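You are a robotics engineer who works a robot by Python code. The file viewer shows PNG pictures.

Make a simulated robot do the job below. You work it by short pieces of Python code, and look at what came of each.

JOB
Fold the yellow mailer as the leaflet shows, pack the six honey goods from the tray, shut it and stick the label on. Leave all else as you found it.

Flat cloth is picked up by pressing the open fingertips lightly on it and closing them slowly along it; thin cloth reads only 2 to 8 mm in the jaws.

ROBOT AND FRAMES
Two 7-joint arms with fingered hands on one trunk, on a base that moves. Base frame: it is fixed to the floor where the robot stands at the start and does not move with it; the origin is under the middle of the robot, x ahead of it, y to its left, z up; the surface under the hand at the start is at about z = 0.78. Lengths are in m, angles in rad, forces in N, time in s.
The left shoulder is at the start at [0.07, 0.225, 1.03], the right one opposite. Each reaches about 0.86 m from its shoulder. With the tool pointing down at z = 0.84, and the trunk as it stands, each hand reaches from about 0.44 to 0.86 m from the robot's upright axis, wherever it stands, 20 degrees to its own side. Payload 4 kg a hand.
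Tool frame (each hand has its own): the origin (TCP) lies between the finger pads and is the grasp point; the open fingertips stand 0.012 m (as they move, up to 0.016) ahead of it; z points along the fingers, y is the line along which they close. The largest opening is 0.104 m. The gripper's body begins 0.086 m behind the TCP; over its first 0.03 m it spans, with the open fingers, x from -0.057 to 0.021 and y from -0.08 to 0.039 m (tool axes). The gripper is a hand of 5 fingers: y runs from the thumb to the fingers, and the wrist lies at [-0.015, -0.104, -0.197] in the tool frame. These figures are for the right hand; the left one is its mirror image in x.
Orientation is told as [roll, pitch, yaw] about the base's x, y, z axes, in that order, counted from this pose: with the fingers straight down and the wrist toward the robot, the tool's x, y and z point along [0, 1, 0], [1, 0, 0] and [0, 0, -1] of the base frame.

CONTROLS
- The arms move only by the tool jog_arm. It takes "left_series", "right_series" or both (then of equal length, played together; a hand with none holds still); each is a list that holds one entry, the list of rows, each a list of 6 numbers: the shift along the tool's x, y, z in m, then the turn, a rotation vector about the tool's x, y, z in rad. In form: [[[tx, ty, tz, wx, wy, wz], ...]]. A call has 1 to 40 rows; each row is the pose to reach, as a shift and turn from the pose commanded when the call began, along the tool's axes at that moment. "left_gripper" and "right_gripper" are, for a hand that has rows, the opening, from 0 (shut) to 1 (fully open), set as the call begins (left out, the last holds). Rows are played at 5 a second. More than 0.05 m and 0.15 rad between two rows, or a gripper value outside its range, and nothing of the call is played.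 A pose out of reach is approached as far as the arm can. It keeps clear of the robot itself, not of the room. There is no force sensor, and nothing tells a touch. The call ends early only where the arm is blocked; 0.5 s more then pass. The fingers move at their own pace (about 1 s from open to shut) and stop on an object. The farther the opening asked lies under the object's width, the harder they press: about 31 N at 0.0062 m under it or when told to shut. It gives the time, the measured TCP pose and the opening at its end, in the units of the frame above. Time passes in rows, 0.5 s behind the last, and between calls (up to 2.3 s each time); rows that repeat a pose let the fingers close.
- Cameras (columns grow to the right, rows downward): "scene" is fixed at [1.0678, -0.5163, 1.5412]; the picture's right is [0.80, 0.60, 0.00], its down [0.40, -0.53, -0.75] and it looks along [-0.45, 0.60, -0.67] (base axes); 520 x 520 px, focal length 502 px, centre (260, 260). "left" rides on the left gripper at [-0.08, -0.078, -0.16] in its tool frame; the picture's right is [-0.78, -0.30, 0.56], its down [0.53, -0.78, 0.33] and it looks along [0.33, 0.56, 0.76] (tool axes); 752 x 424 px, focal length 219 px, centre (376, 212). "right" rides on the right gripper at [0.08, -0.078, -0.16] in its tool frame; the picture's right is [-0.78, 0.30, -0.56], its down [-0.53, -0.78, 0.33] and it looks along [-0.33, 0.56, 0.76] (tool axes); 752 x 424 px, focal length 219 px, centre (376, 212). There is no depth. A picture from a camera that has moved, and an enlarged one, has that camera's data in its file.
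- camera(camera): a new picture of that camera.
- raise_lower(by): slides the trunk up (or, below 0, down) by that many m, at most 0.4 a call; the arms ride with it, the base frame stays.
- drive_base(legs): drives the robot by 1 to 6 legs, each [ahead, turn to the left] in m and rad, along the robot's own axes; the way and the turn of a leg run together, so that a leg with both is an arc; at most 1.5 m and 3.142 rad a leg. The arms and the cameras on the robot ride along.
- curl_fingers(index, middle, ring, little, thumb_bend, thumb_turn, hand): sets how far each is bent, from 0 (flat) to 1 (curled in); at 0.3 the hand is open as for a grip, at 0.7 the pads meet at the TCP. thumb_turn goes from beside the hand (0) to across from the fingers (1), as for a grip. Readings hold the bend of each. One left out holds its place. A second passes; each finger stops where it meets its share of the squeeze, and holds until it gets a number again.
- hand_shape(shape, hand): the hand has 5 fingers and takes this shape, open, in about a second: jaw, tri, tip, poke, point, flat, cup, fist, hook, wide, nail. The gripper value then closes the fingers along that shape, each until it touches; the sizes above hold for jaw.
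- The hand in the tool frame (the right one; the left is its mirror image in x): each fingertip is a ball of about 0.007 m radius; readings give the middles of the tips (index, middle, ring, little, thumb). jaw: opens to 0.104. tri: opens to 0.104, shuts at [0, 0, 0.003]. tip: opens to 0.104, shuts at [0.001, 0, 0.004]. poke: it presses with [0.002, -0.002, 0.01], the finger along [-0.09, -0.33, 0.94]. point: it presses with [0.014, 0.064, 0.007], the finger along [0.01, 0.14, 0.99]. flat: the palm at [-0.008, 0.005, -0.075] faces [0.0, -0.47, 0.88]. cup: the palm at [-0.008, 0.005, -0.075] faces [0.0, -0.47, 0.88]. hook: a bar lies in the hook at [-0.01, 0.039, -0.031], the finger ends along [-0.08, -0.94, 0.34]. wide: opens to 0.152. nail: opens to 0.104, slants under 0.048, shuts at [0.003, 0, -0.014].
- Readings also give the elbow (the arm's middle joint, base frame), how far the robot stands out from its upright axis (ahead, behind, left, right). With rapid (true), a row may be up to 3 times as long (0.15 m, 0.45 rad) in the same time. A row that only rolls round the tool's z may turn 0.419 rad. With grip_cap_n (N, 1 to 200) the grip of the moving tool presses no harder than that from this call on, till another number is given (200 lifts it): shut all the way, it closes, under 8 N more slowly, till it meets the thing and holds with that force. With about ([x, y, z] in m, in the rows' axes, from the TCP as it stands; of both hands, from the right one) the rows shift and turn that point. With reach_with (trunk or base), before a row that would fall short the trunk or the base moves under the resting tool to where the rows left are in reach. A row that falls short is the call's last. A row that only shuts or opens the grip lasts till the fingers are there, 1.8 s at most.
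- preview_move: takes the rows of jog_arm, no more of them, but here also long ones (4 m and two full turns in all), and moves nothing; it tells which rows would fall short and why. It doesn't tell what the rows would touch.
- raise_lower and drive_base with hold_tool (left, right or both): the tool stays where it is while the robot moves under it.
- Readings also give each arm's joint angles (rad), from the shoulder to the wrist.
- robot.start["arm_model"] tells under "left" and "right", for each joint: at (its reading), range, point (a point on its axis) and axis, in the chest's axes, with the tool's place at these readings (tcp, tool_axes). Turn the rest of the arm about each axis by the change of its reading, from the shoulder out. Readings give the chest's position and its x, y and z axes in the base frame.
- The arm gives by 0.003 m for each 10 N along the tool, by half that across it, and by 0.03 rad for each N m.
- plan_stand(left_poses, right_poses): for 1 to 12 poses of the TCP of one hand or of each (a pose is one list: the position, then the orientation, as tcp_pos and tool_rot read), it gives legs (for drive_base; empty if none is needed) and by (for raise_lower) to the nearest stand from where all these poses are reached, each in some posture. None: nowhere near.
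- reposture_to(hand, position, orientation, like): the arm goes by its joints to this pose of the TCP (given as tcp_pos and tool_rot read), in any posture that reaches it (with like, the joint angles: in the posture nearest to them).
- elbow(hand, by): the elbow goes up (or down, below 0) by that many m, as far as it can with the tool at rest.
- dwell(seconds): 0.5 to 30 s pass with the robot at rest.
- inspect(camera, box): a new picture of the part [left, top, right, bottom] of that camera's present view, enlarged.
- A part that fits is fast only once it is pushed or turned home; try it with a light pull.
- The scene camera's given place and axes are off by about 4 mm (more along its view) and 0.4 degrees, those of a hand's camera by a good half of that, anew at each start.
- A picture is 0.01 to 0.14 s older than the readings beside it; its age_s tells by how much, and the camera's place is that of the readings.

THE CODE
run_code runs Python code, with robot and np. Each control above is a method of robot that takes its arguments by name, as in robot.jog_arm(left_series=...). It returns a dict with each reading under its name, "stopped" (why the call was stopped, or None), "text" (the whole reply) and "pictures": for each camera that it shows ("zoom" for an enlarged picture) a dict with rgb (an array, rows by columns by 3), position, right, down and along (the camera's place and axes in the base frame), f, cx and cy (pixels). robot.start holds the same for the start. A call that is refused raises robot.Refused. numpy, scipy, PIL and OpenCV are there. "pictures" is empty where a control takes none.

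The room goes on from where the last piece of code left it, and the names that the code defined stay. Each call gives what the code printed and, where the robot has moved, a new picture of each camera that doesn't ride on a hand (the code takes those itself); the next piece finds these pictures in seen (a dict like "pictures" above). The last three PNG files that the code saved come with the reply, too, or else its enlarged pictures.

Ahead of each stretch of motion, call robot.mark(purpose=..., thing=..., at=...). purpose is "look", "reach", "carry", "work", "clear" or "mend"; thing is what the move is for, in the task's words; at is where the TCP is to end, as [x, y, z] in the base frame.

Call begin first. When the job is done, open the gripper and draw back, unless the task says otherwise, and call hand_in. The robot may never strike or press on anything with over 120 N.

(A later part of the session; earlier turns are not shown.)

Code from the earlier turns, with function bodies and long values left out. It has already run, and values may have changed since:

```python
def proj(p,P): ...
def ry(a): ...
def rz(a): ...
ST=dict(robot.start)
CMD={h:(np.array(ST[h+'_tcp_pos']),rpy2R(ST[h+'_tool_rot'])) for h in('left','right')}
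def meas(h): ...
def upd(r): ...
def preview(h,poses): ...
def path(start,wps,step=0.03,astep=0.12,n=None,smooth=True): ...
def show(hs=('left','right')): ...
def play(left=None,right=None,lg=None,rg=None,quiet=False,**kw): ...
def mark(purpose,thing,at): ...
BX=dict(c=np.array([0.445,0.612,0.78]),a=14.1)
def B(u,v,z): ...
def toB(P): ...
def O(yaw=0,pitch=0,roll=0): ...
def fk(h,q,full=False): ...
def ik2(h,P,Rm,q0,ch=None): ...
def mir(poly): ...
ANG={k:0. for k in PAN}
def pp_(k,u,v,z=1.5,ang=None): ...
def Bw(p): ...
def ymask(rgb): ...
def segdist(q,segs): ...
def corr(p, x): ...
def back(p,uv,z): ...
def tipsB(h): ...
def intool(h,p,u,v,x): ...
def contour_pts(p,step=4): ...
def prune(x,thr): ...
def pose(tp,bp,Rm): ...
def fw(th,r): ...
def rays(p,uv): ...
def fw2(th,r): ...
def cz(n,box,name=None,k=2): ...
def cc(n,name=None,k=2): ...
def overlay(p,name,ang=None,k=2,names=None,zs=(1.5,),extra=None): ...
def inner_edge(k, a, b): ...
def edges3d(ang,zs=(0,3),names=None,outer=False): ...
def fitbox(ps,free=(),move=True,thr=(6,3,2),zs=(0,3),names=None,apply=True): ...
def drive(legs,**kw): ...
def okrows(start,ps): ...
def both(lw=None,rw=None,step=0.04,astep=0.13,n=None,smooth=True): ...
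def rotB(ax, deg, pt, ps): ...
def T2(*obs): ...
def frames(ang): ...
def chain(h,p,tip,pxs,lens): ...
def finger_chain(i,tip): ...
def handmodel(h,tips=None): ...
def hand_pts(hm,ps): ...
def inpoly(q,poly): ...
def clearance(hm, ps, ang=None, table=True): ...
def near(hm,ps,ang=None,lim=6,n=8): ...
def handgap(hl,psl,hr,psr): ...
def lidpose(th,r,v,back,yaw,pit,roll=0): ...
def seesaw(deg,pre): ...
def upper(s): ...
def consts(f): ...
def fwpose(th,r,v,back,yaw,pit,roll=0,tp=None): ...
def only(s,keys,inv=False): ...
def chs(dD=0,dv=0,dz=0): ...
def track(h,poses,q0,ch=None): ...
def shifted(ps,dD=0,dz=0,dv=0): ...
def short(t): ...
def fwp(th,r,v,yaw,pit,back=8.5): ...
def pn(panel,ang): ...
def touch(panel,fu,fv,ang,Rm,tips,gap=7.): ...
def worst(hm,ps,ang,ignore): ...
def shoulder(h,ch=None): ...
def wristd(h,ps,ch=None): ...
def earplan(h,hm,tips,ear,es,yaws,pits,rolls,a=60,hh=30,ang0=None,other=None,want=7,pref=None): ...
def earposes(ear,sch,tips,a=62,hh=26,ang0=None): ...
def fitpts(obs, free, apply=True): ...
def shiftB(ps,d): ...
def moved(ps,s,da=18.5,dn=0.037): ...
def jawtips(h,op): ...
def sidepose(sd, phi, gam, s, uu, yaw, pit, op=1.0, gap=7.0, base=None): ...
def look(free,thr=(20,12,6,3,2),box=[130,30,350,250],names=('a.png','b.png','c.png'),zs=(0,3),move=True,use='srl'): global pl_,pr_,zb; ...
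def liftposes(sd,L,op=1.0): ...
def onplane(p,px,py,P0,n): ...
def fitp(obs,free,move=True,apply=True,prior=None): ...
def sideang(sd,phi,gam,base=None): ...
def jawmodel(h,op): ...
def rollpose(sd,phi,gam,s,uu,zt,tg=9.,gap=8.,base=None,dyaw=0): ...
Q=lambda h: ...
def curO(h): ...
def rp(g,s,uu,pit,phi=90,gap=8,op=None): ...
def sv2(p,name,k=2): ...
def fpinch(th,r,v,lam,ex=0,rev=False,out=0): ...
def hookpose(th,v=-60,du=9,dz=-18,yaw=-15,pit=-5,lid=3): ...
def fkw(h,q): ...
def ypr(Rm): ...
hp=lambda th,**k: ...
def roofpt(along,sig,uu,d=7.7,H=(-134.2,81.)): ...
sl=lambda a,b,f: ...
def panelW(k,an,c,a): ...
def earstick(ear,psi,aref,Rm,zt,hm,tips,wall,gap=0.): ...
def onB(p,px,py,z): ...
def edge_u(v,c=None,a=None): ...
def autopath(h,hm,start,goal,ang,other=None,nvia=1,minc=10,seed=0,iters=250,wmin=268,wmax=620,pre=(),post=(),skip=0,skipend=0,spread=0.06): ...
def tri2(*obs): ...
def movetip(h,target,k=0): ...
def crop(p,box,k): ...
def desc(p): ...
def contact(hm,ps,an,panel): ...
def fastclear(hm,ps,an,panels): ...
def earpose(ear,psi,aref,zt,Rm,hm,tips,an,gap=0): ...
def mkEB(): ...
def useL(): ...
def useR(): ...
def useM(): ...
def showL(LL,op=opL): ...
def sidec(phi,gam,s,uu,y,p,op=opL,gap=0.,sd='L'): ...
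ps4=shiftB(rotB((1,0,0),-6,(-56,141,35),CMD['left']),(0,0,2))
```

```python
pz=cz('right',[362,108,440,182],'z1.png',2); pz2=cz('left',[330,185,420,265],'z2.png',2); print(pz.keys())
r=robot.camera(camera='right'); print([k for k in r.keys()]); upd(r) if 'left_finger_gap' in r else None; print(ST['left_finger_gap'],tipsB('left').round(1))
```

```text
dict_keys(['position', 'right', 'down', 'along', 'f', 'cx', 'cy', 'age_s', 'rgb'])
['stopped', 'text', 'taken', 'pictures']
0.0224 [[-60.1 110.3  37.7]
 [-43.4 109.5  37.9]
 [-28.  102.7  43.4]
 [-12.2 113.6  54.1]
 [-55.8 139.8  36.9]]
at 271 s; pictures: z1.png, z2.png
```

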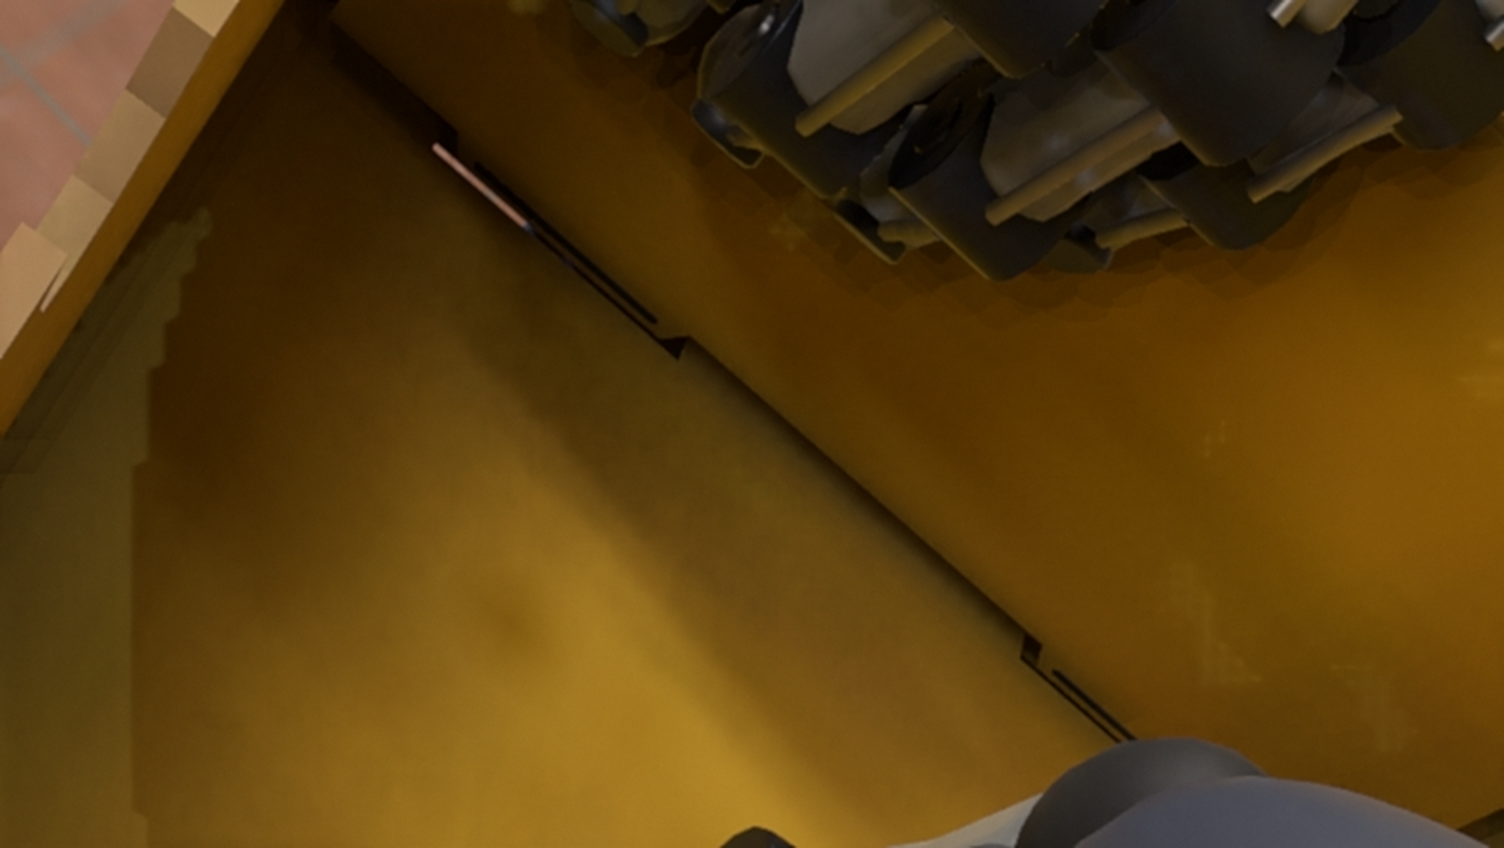

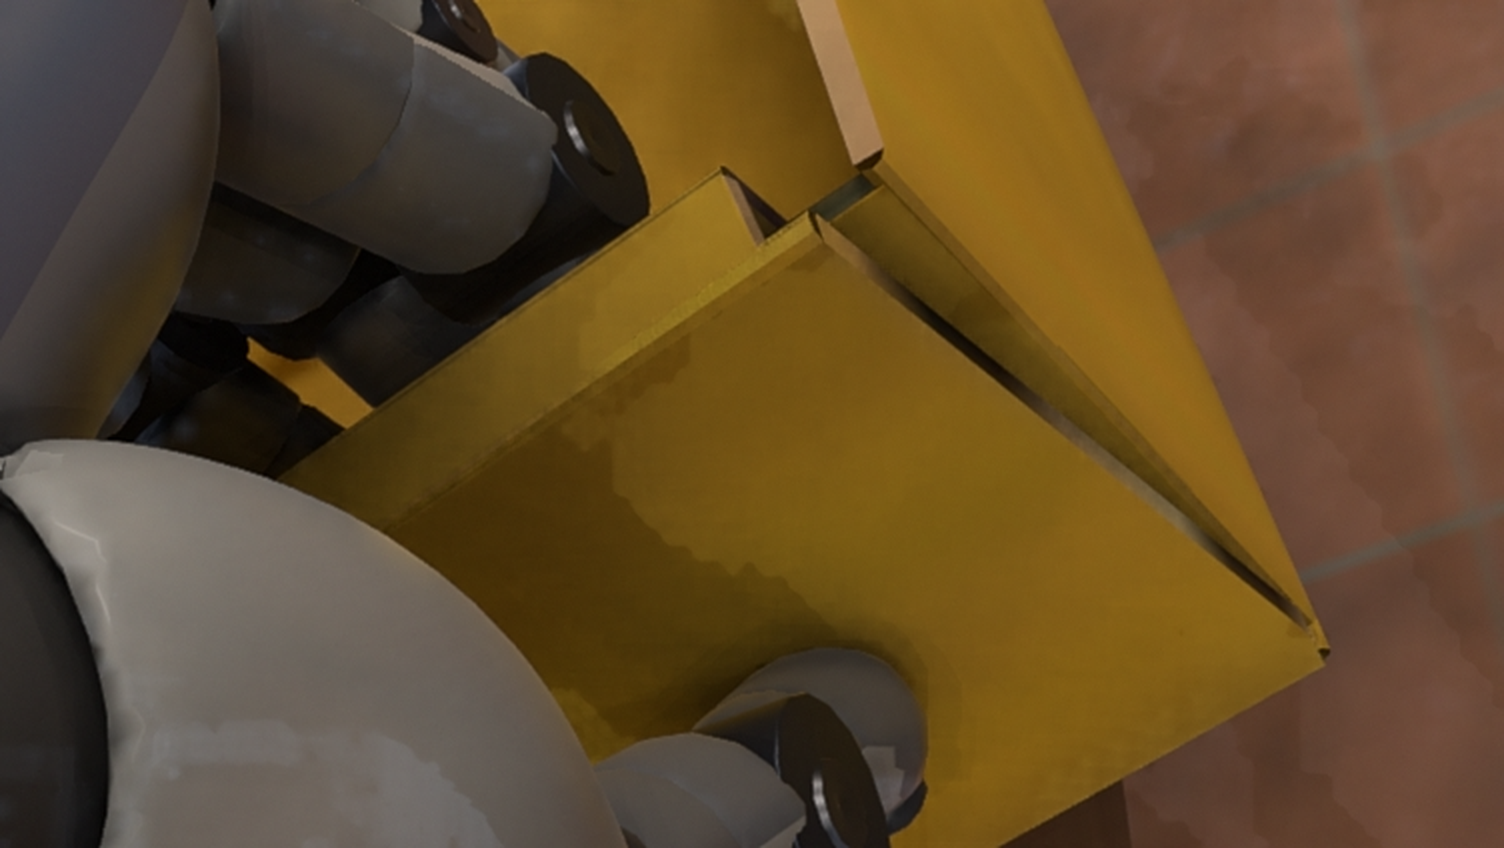

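```python
useR()
pzc=cz('right',[340,30,530,200],'z1.png',2)
print('back inner corner',toB(onplane(pzc,1095,642,B(80,0,0),rz(BX['a'])[:,0])).round(1),'front',toB(onplane(pzc,596,112,B(-80,0,0),rz(BX['a'])[:,0])).round(1),toB(onplane(pzc,596,112,B(0,0,82),np.array([0,0,1.]))).round(1))
print('slot',onB(pz,680,358,3).round(1),onB(pz,1021,657,3).round(1))
print(desc(meas('left')))
ANG.update(sideang('L',90,180));ANG.update(stripL=80,inL=100,earFL=90,earBL=90)
H0L=jawmodel('left',0.08);Apin=shiftB(meas('left'),(0,0,-1))
hb=jawmodel('right',0.8);tb=jawtips('right',0.8);out=[]
for yaw in (60,70,80,90):
  for pit in (0,-8,-15):
    for roll in (5,0,-5):
      for ui in (18,22,26,30,34):
        p=pose((tb[0]+tb[1])/2,(ui+8,127.5,89),O(yaw,pit,roll))
        f=fastclear(hb,p,ANG,['lid','dustL','back']);gl=min(v.min() for v in f.values());ga=handgap(H0L,Apin,hb,p)[0]
        out.append((round(min(gl,ga),1),round(gl),ga,yaw,pit,roll,ui,round(wristd('right',p))))
for o in sorted(out,reverse=True)[:25]: print(o)
```

```text
back inner corner [ 80.  122.2  81.5] front [-80.  213.2  46.2] [-83.7 119.3  82. ]
slot [-28.8 120.1   3. ] [ 26.5 119.8   3. ]
([-53.0, 126.0, 39.0], [-90.0, -9.0, -0.0])
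(np.float64(9.6), 10, 10, 60, 0, 0, 26, 485)
(np.float64(9.5), 10, 10, 60, 0, 5, 22, 492)
(np.float64(9.4), 9, 10, 60, 0, -5, 30, 478)
(np.float64(9.2), 9, 10, 60, -8, 5, 26, 479)
(np.float64(9.1), 9, 11, 60, -8, 0, 30, 472)
(np.float64(8.4), 8, 11, 60, -15, 5, 30, 473)
(np.float64(8.2), 8, 10, 60, -8, -5, 34, 464)
(np.float64(7.6), 8, 8, 70, -15, 0, 30, 487)
(np.float64(7.4), 7, 11, 60, -15, 0, 34, 465)
(np.float64(7.4), 7, 9, 70, 0, -5, 30, 495)
(np.float64(7.2), 7, 8, 70, -15, 5, 26, 498)
(7, 13, 7, 60, -8, 0, 26, 468)
(7, 12, 7, 60, -8, -5, 30, 461)
(7, 12, 7, 60, -15, 5, 26, 469)
(7, 11, 7, 60, -15, 0, 30, 461)
(7, 11, 7, 60, -15, -5, 34, 454)
(7, 10, 7, 70, -8, 0, 26, 491)
(7, 9, 7, 70, -8, -5, 30, 481)
(np.float64(7.0), 7, 9, 70, 0, 0, 26, 505)
(np.float64(7.0), 7, 9, 70, -15, -5, 34, 477)
(7, 7, 7, 80, -8, -5, 30, 506)
(np.float64(6.9), 7, 7, 80, -8, 0, 26, 518)
(np.float64(6.5), 7, 9, 80, 0, -5, 30, 516)
(np.float64(6.5), 6, 9, 70, 0, 5, 22, 514)
(6, 14, 6, 60, 0, 5, 18, 488)
at 271 s; pictures: z1.png
```

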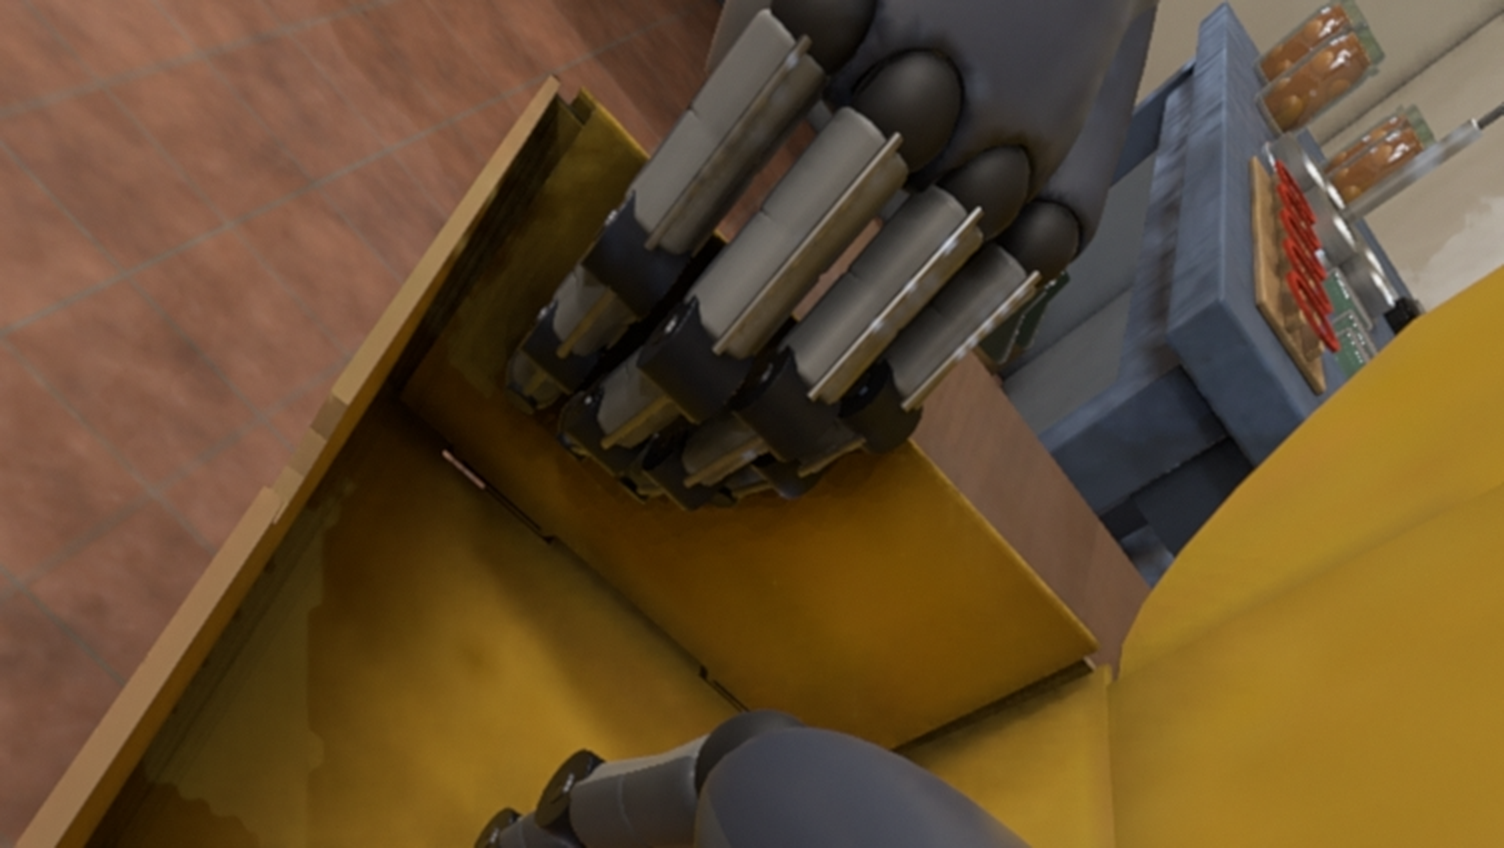

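```python
Rq=O(66,-3,0)
Bh=pose(tb[0],(27,124.5,96),Rq)
Rw_=[pose(tb[0],(-8,12,38),O(85,0,0)),pose(tb[0],(14,55,88),O(74,-2,0)),pose(tb[0],(26,102,103),O(67,-3,0)),Bh]
Rp_=path(CMD['right'],Rw_,step=0.026,astep=0.1)
for i,p in enumerate(Rp_): print(i,desc(p),near(hb,p,lim=12,n=3),handgap(H0L,Apin,hb,p))
t=short(preview('right',Rp_));print(t)
if t.startswith('every'):
    Al=shiftB(CMD['left'],(0,0,-2))
    mark('reach','yellow mailer: top of the left inner wall',Bh[0])
    r=play(left=[Al]*len(Rp_),right=Rp_,lg=0,grip_cap_n=7);print(tipsB('left').round(1),tipsB('right').round(1))
```

```text
0 ([-8.0, -40.0, 31.0], [86.0, 0.0, 0.0])  (66, 'littleP', 'middleP')
1 ([-4.0, -31.0, 53.0], [83.0, -0.0, -0.0])  (60, 'littleP', 'middleP')
2 ([1.0, -14.0, 74.0], [78.0, -1.0, -0.0])  (49, 'littleP', 'indexM')
3 ([6.0, 5.0, 89.0], [74.0, -2.0, -0.0])  (35, 'littleP', 'indexD')
4 ([10.0, 28.0, 98.0], [71.0, -2.0, -0.0])  (24, 'littleP', 'indexD')
5 ([12.0, 53.0, 103.0], [67.0, -3.0, -0.0]) littleP-lid:9i littleM-lid:9i littleD-lid:10i (16, 'palm', 'indexM')
6 ([13.0, 78.0, 96.0], [66.0, -3.0, -0.0]) indexD-stripL:7o indexD-inL:7o middleD-stripL:8o (10, 'palm', 'indexM')
every row is in reach
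left tcp [0.1094 0.7221 0.8192] rpy [ -0.3  -8.9 -64.1] err mm [ 0.3  0.3 -1.1] deg [-0.1  0.3  0.5] gap 0.0114 q [ 0.35  0.95 -0.49  2.03  1.56 -1.16 -0.77]
right tcp [0.1873 0.7058 0.8741] rpy [-0.1 -3.  91.7] err mm [-2.6 -0.6 -2.6] deg [-0.  -0.1  0.1] gap 0.0846 q [ 0.92  0.04 -0.93  1.56 -2.17  1.35  2.93]
[[-58.8 111.2  37.1]
 [-41.9 110.1  37.1]
 [-26.1 111.3  40.8]
 [-11.3 110.5  53.6]
 [-54.3 133.   36.6]] [[ 24.5 125.5  92.9]
 [ 39.8 118.1  92.1]
 [ 55.2 111.5  97.2]
 [ 69.1 106.  111.9]
 [ -8.4  32.4  88.1]]
at 274 s; pictures: scene
```

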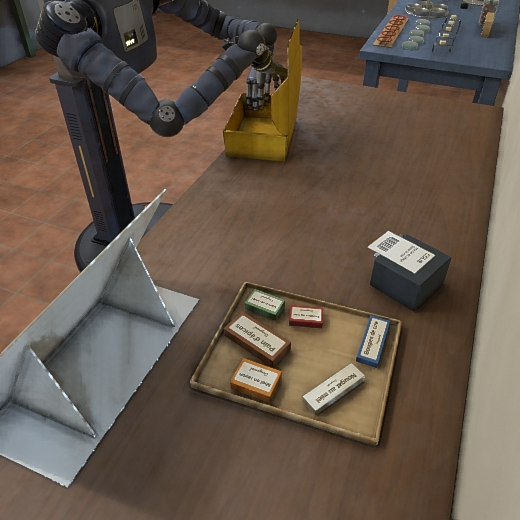

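```python
pr=cc('right','r.png',2); pl=cc('left','l.png',2); pz=cz('right',[330,160,470,270],'z1.png',2)
```

```text
at 274 s; pictures: r.png, l.png, z1.png
```

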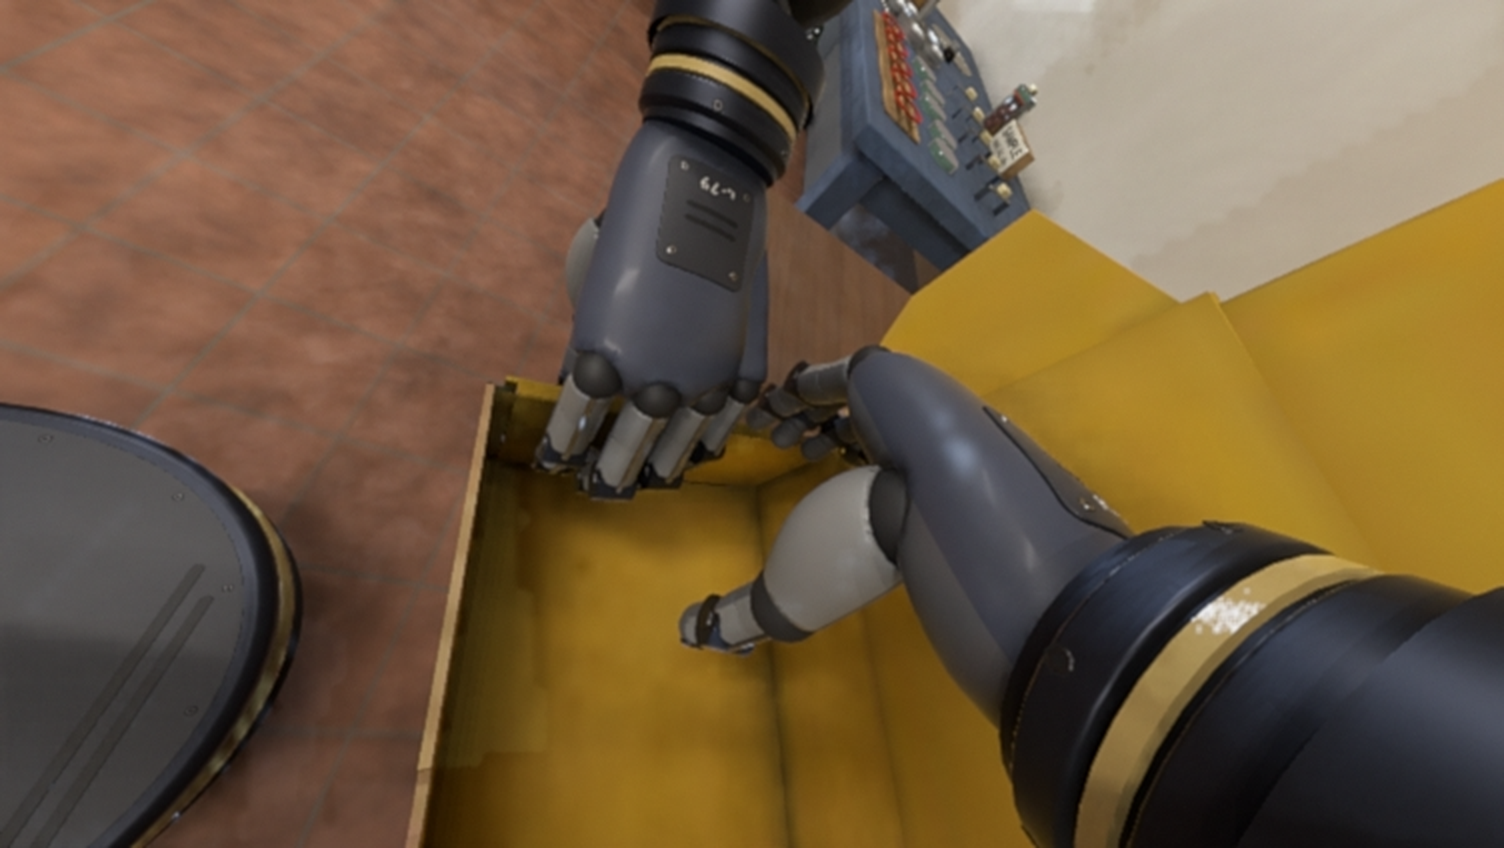

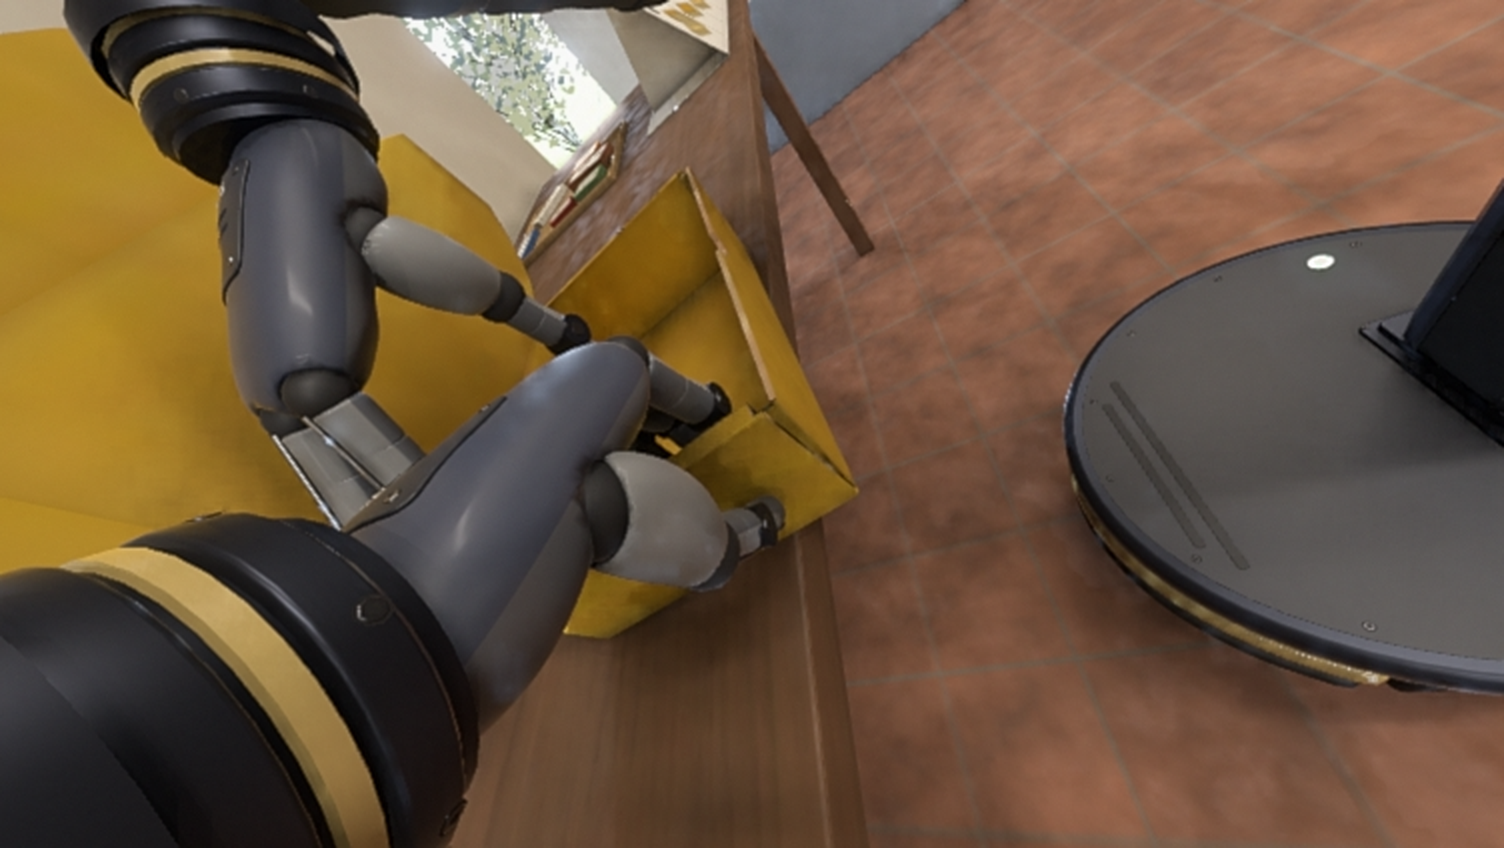

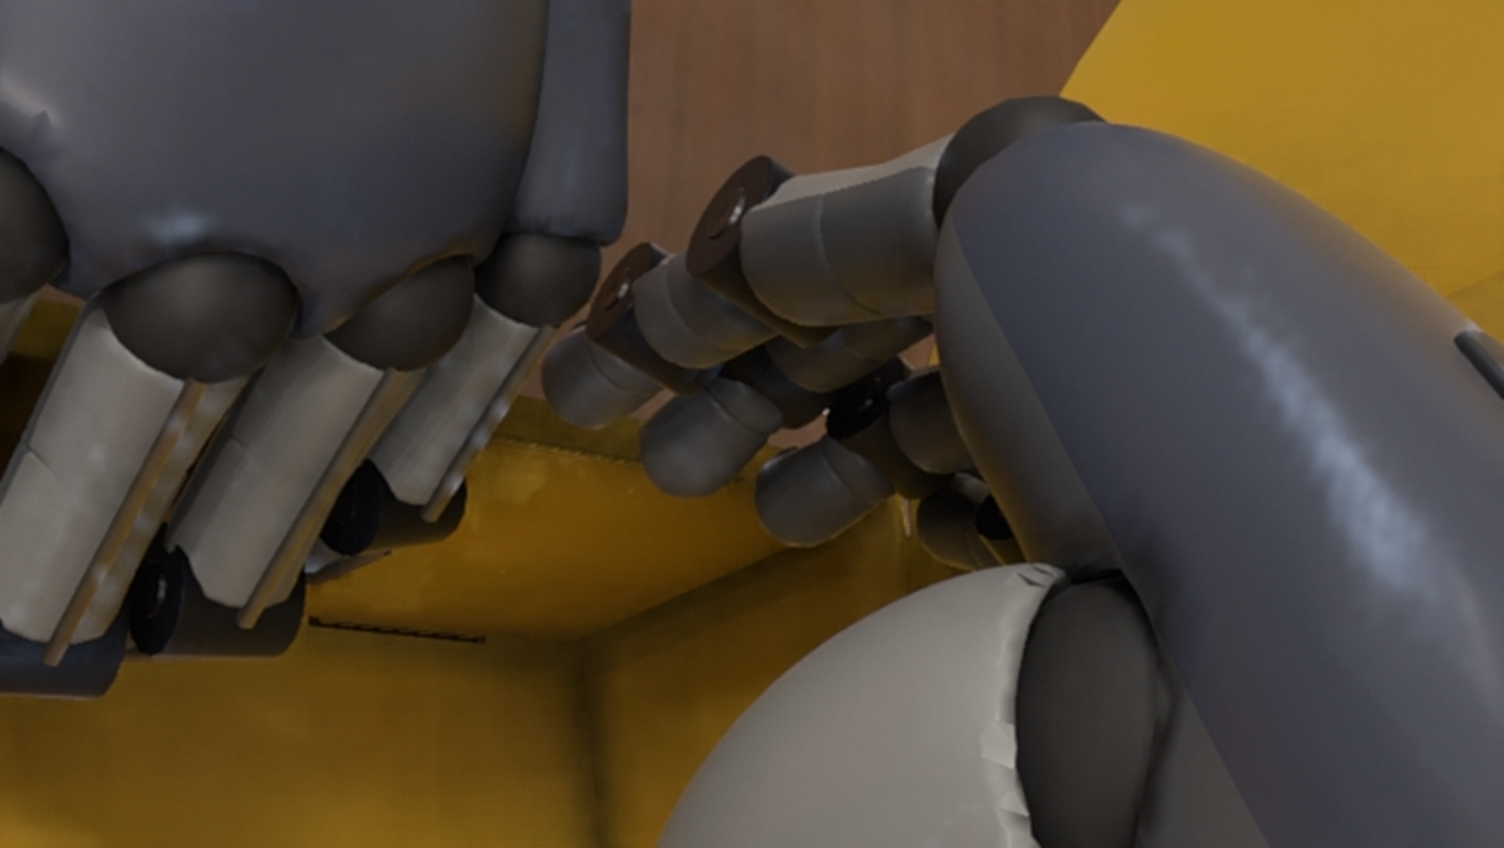

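```python
def dirpx(p,px,py):
    d=p['along']+p['right']*(px/2-p['cx'])/p['f']+p['down']*(py/2-p['cy'])/p['f'];return d/np.linalg.norm(d)
def lineplane(p,a,b): 
    n=np.cross(dirpx(p,*a),dirpx(p,*b));return np.array(p['position']),n/np.linalg.norm(n)
o1,n1=lineplane(pzc,(915,450),(1092,645))
for q in((497,440),(640,465),(520,395)):
    print(toB(onplane(pz,*q,o1,n1)).round(1),[onB(pz,*q,z).round(1) for z in(80,82)])
print('slot',onB(pz,310,626,3).round(1),onB(pz,484,643,3).round(1))
print(proj(pz,Bw(tipsB('right')[0]))*2)
```

```text
[ 16.4 121.3  81.7] [array([ 17.5, 122.1,  80. ]), array([ 16.2, 121.1,  82. ])]
[ 40.3 122.2  81.1] [array([ 41.2, 122.7,  80. ]), array([ 39.5, 121.7,  82. ])]
[ 22.9 130.5  78.2] [array([ 21.6, 129.5,  80. ]), array([ 20.2, 128.4,  82. ])]
slot [ 29.4 120.    3. ] [ 64.  120.8   3. ]
[596.1681 389.8087]
at 274 s; pictures: none, as the robot has not moved
```

```python
Bp=shiftB(CMD['right'],(1,-1,-12.5))
mark('work','yellow mailer: press the top of the left inner wall down',Bp[0])
r=play(right=[shiftB(CMD['right'],(1,-1,-4)),shiftB(CMD['right'],(1,-1,-8.5)),Bp],grip_cap_n=200);print(tipsB('right').round(1),ST['right_bend']);show(('left',))
```

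```text
right tcp [0.1899 0.7046 0.8686] rpy [-0.2 -3.6 91.7] err mm [-1.3 -1.3  4.4] deg [ 0.6 -0.2  0. ] gap 0.0836 q [ 0.9   0.04 -0.94  1.55 -2.18  1.33  2.91]
[[ 25.8 124.1  86.9]
 [ 41.3 114.7  87.5]
 [ 57.1 109.2  92.3]
 [ 70.9 103.5 107. ]
 [ -6.6  30.2  82.1]] [0.37, 0.4, 0.38, 0.38, 0.37, 0.99]
left tcp [0.1092 0.722  0.8191] rpy [ -0.3  -8.9 -64.1] err mm [ 0.1  0.2 -1.2] deg [-0.1  0.3  0.5] gap 0.0113 q [ 0.35  0.95 -0.49  2.03  1.56 -1.16 -0.77]
at 275 s; pictures: scene
```

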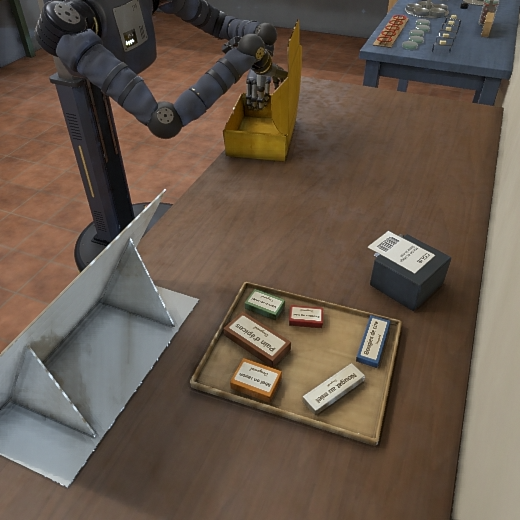

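```python
pz=cz('right',[335,195,415,255],'z1.png',2); pz2=cz('left',[330,185,420,265],'z2.png',2)
```

```text
at 275 s; pictures: z1.png, z2.png
```

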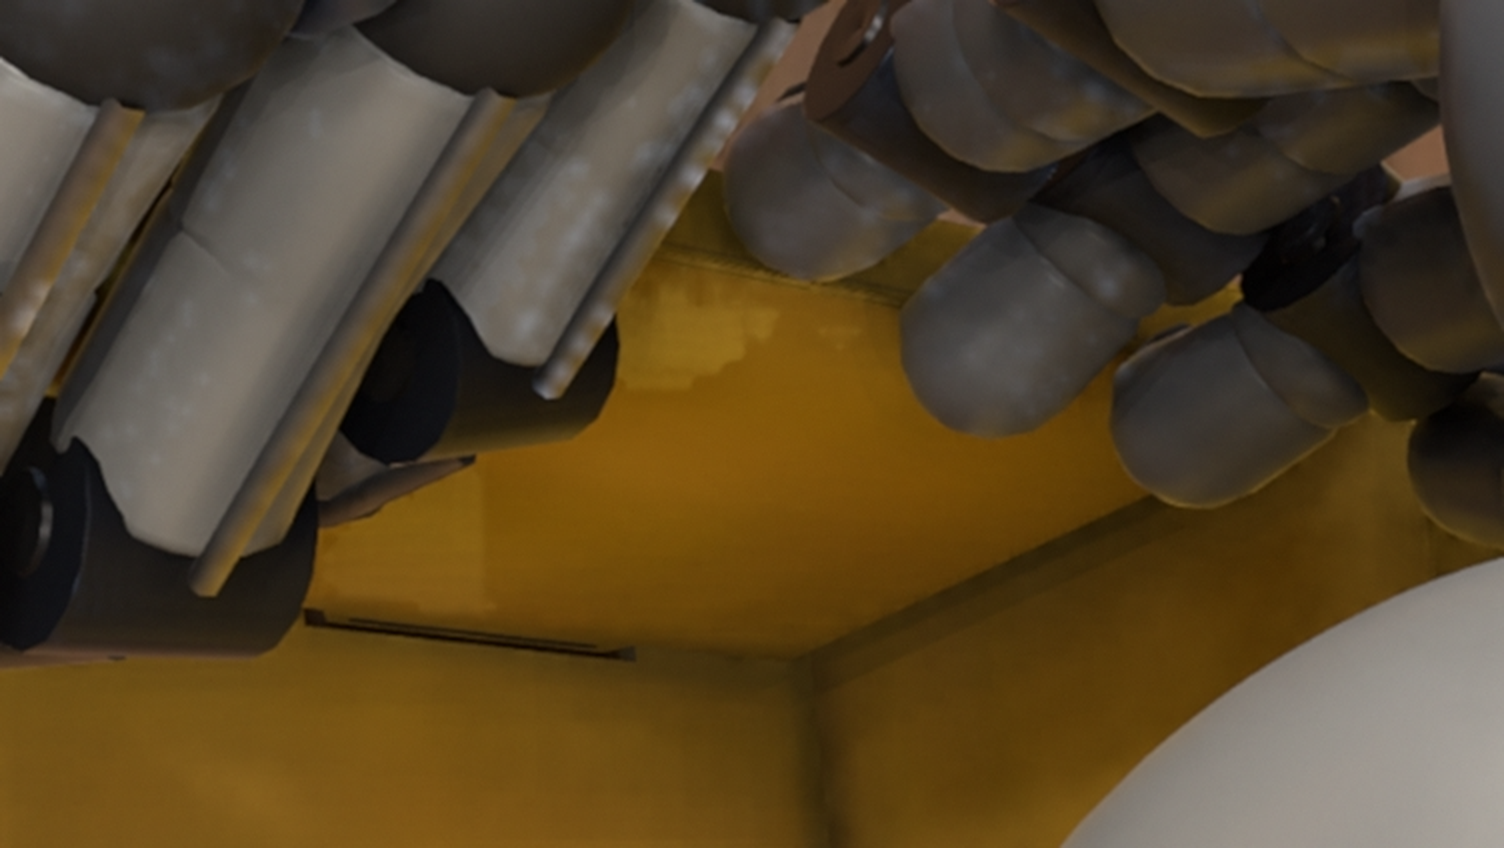

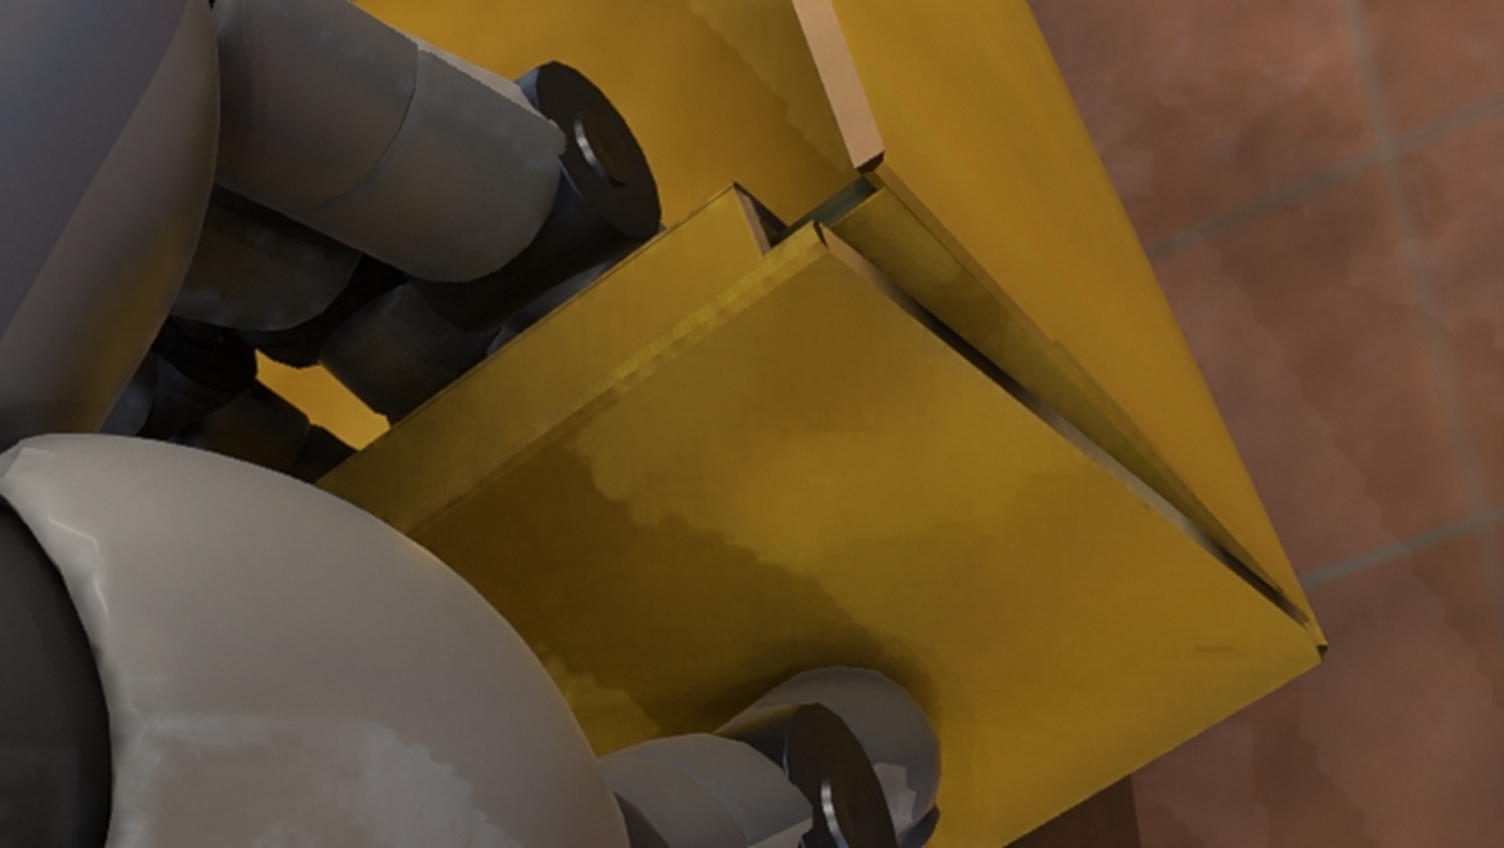

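```python
useR()
Banch=pose([0,0,0],(-24,-55,13.5),O(76,0,0))
Rw_=[pose(tb[0],(27,120,97),Rq),pose(tb[0],(20,70,92),O(69,-2,0)),pose(tb[0],(-4,12,52),O(74,0,0)),shiftB(Banch,(0,0,9))]
Rp_=path(CMD['right'],Rw_,step=0.026,astep=0.1)
Rp_=[shiftB(CMD['right'],(0,0,13))]+Rp_+[Banch,shiftB(Banch,(0,0,-6))]
Apin=meas('left')
for i,p in enumerate(Rp_): print(i,desc(p),near(hb,p,lim=12,n=3),handgap(H0L,Apin,hb,p))
t=short(preview('right',Rp_));print(t)
if t.startswith('every'):
    mark('reach','yellow mailer: hold the base',Banch[0])
    r=play(right=Rp_);print(tipsB('right').round(1))
```

```text
0 ([14.0, 77.0, 97.0], [66.0, -3.0, -0.0]) littleP-lid:7i littleM-lid:7i indexD-stripL:7o (11, 'palm', 'indexM')
1 ([12.0, 66.0, 97.0], [67.0, -3.0, -0.0]) littleP-lid:9i littleM-lid:9i littleD-lid:10i (10, 'palm', 'indexM')
2 ([10.0, 38.0, 95.0], [68.0, -2.0, -0.0]) littleP-lid:11i littleM-lid:11i (20, 'littleP', 'indexD')
3 ([5.0, 13.0, 91.0], [70.0, -2.0, -0.0])  (32, 'littleP', 'indexD')
4 ([-1.0, -9.0, 79.0], [71.0, -1.0, -0.0])  (46, 'littleP', 'indexM')
5 ([-8.0, -29.0, 63.0], [73.0, -0.0, -0.0])  (63, 'ringP', 'indexM')
6 ([-16.0, -44.0, 45.0], [75.0, 0.0, 0.0])  (74, 'littleP', 'middleP')
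7 ([-24.0, -55.0, 22.0], [76.0, 0.0, 0.0]) middleD-base:8i indexD-base:9i thumbD-base:10i (83, 'ringP', 'middleP')
8 ([-24.0, -55.0, 13.0], [76.0, 0.0, 0.0]) middleD-base:-1i indexD-base:0i thumbD-base:1i (85, 'ringP', 'middleP')
9 ([-24.0, -55.0, 7.0], [76.0, 0.0, 0.0]) middleD-base:-7i indexD-base:-6i thumbD-base:-5i (87, 'ringP', 'middleP')
every row is in reach
right tcp [0.2122 0.5716 0.7942] rpy [ -0.5  -0.6 101.4] err mm [-2.   0.6  6.5] deg [ 0.7 -0.4 -0.3] gap 0.083 q [ 0.74  0.36 -0.87  1.67 -1.97  1.33  2.54]
[[ -19.2   -5.8   10.4]
 [  -2.4  -10.2   10.9]
 [  13.4  -13.1   15.4]
 [  28.1  -15.6   30.2]
 [ -36.2 -102.    10.3]]
at 277 s; pictures: scene
```

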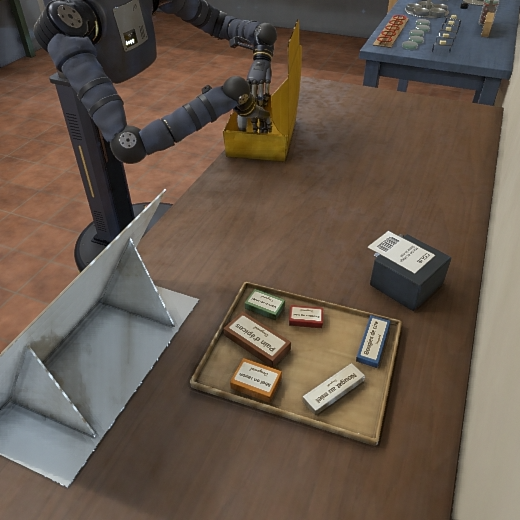

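```python
pr=cc('right','r.png',2)
c=proj(pr,B(0,121,3));print(c)
pz=cz('right',[c[0]-45,c[1]-36,c[0]+45,c[1]+36],'z1.png',2)
```

```text
[395.6359 134.718 ]
at 277 s; pictures: r.png, z1.png
```

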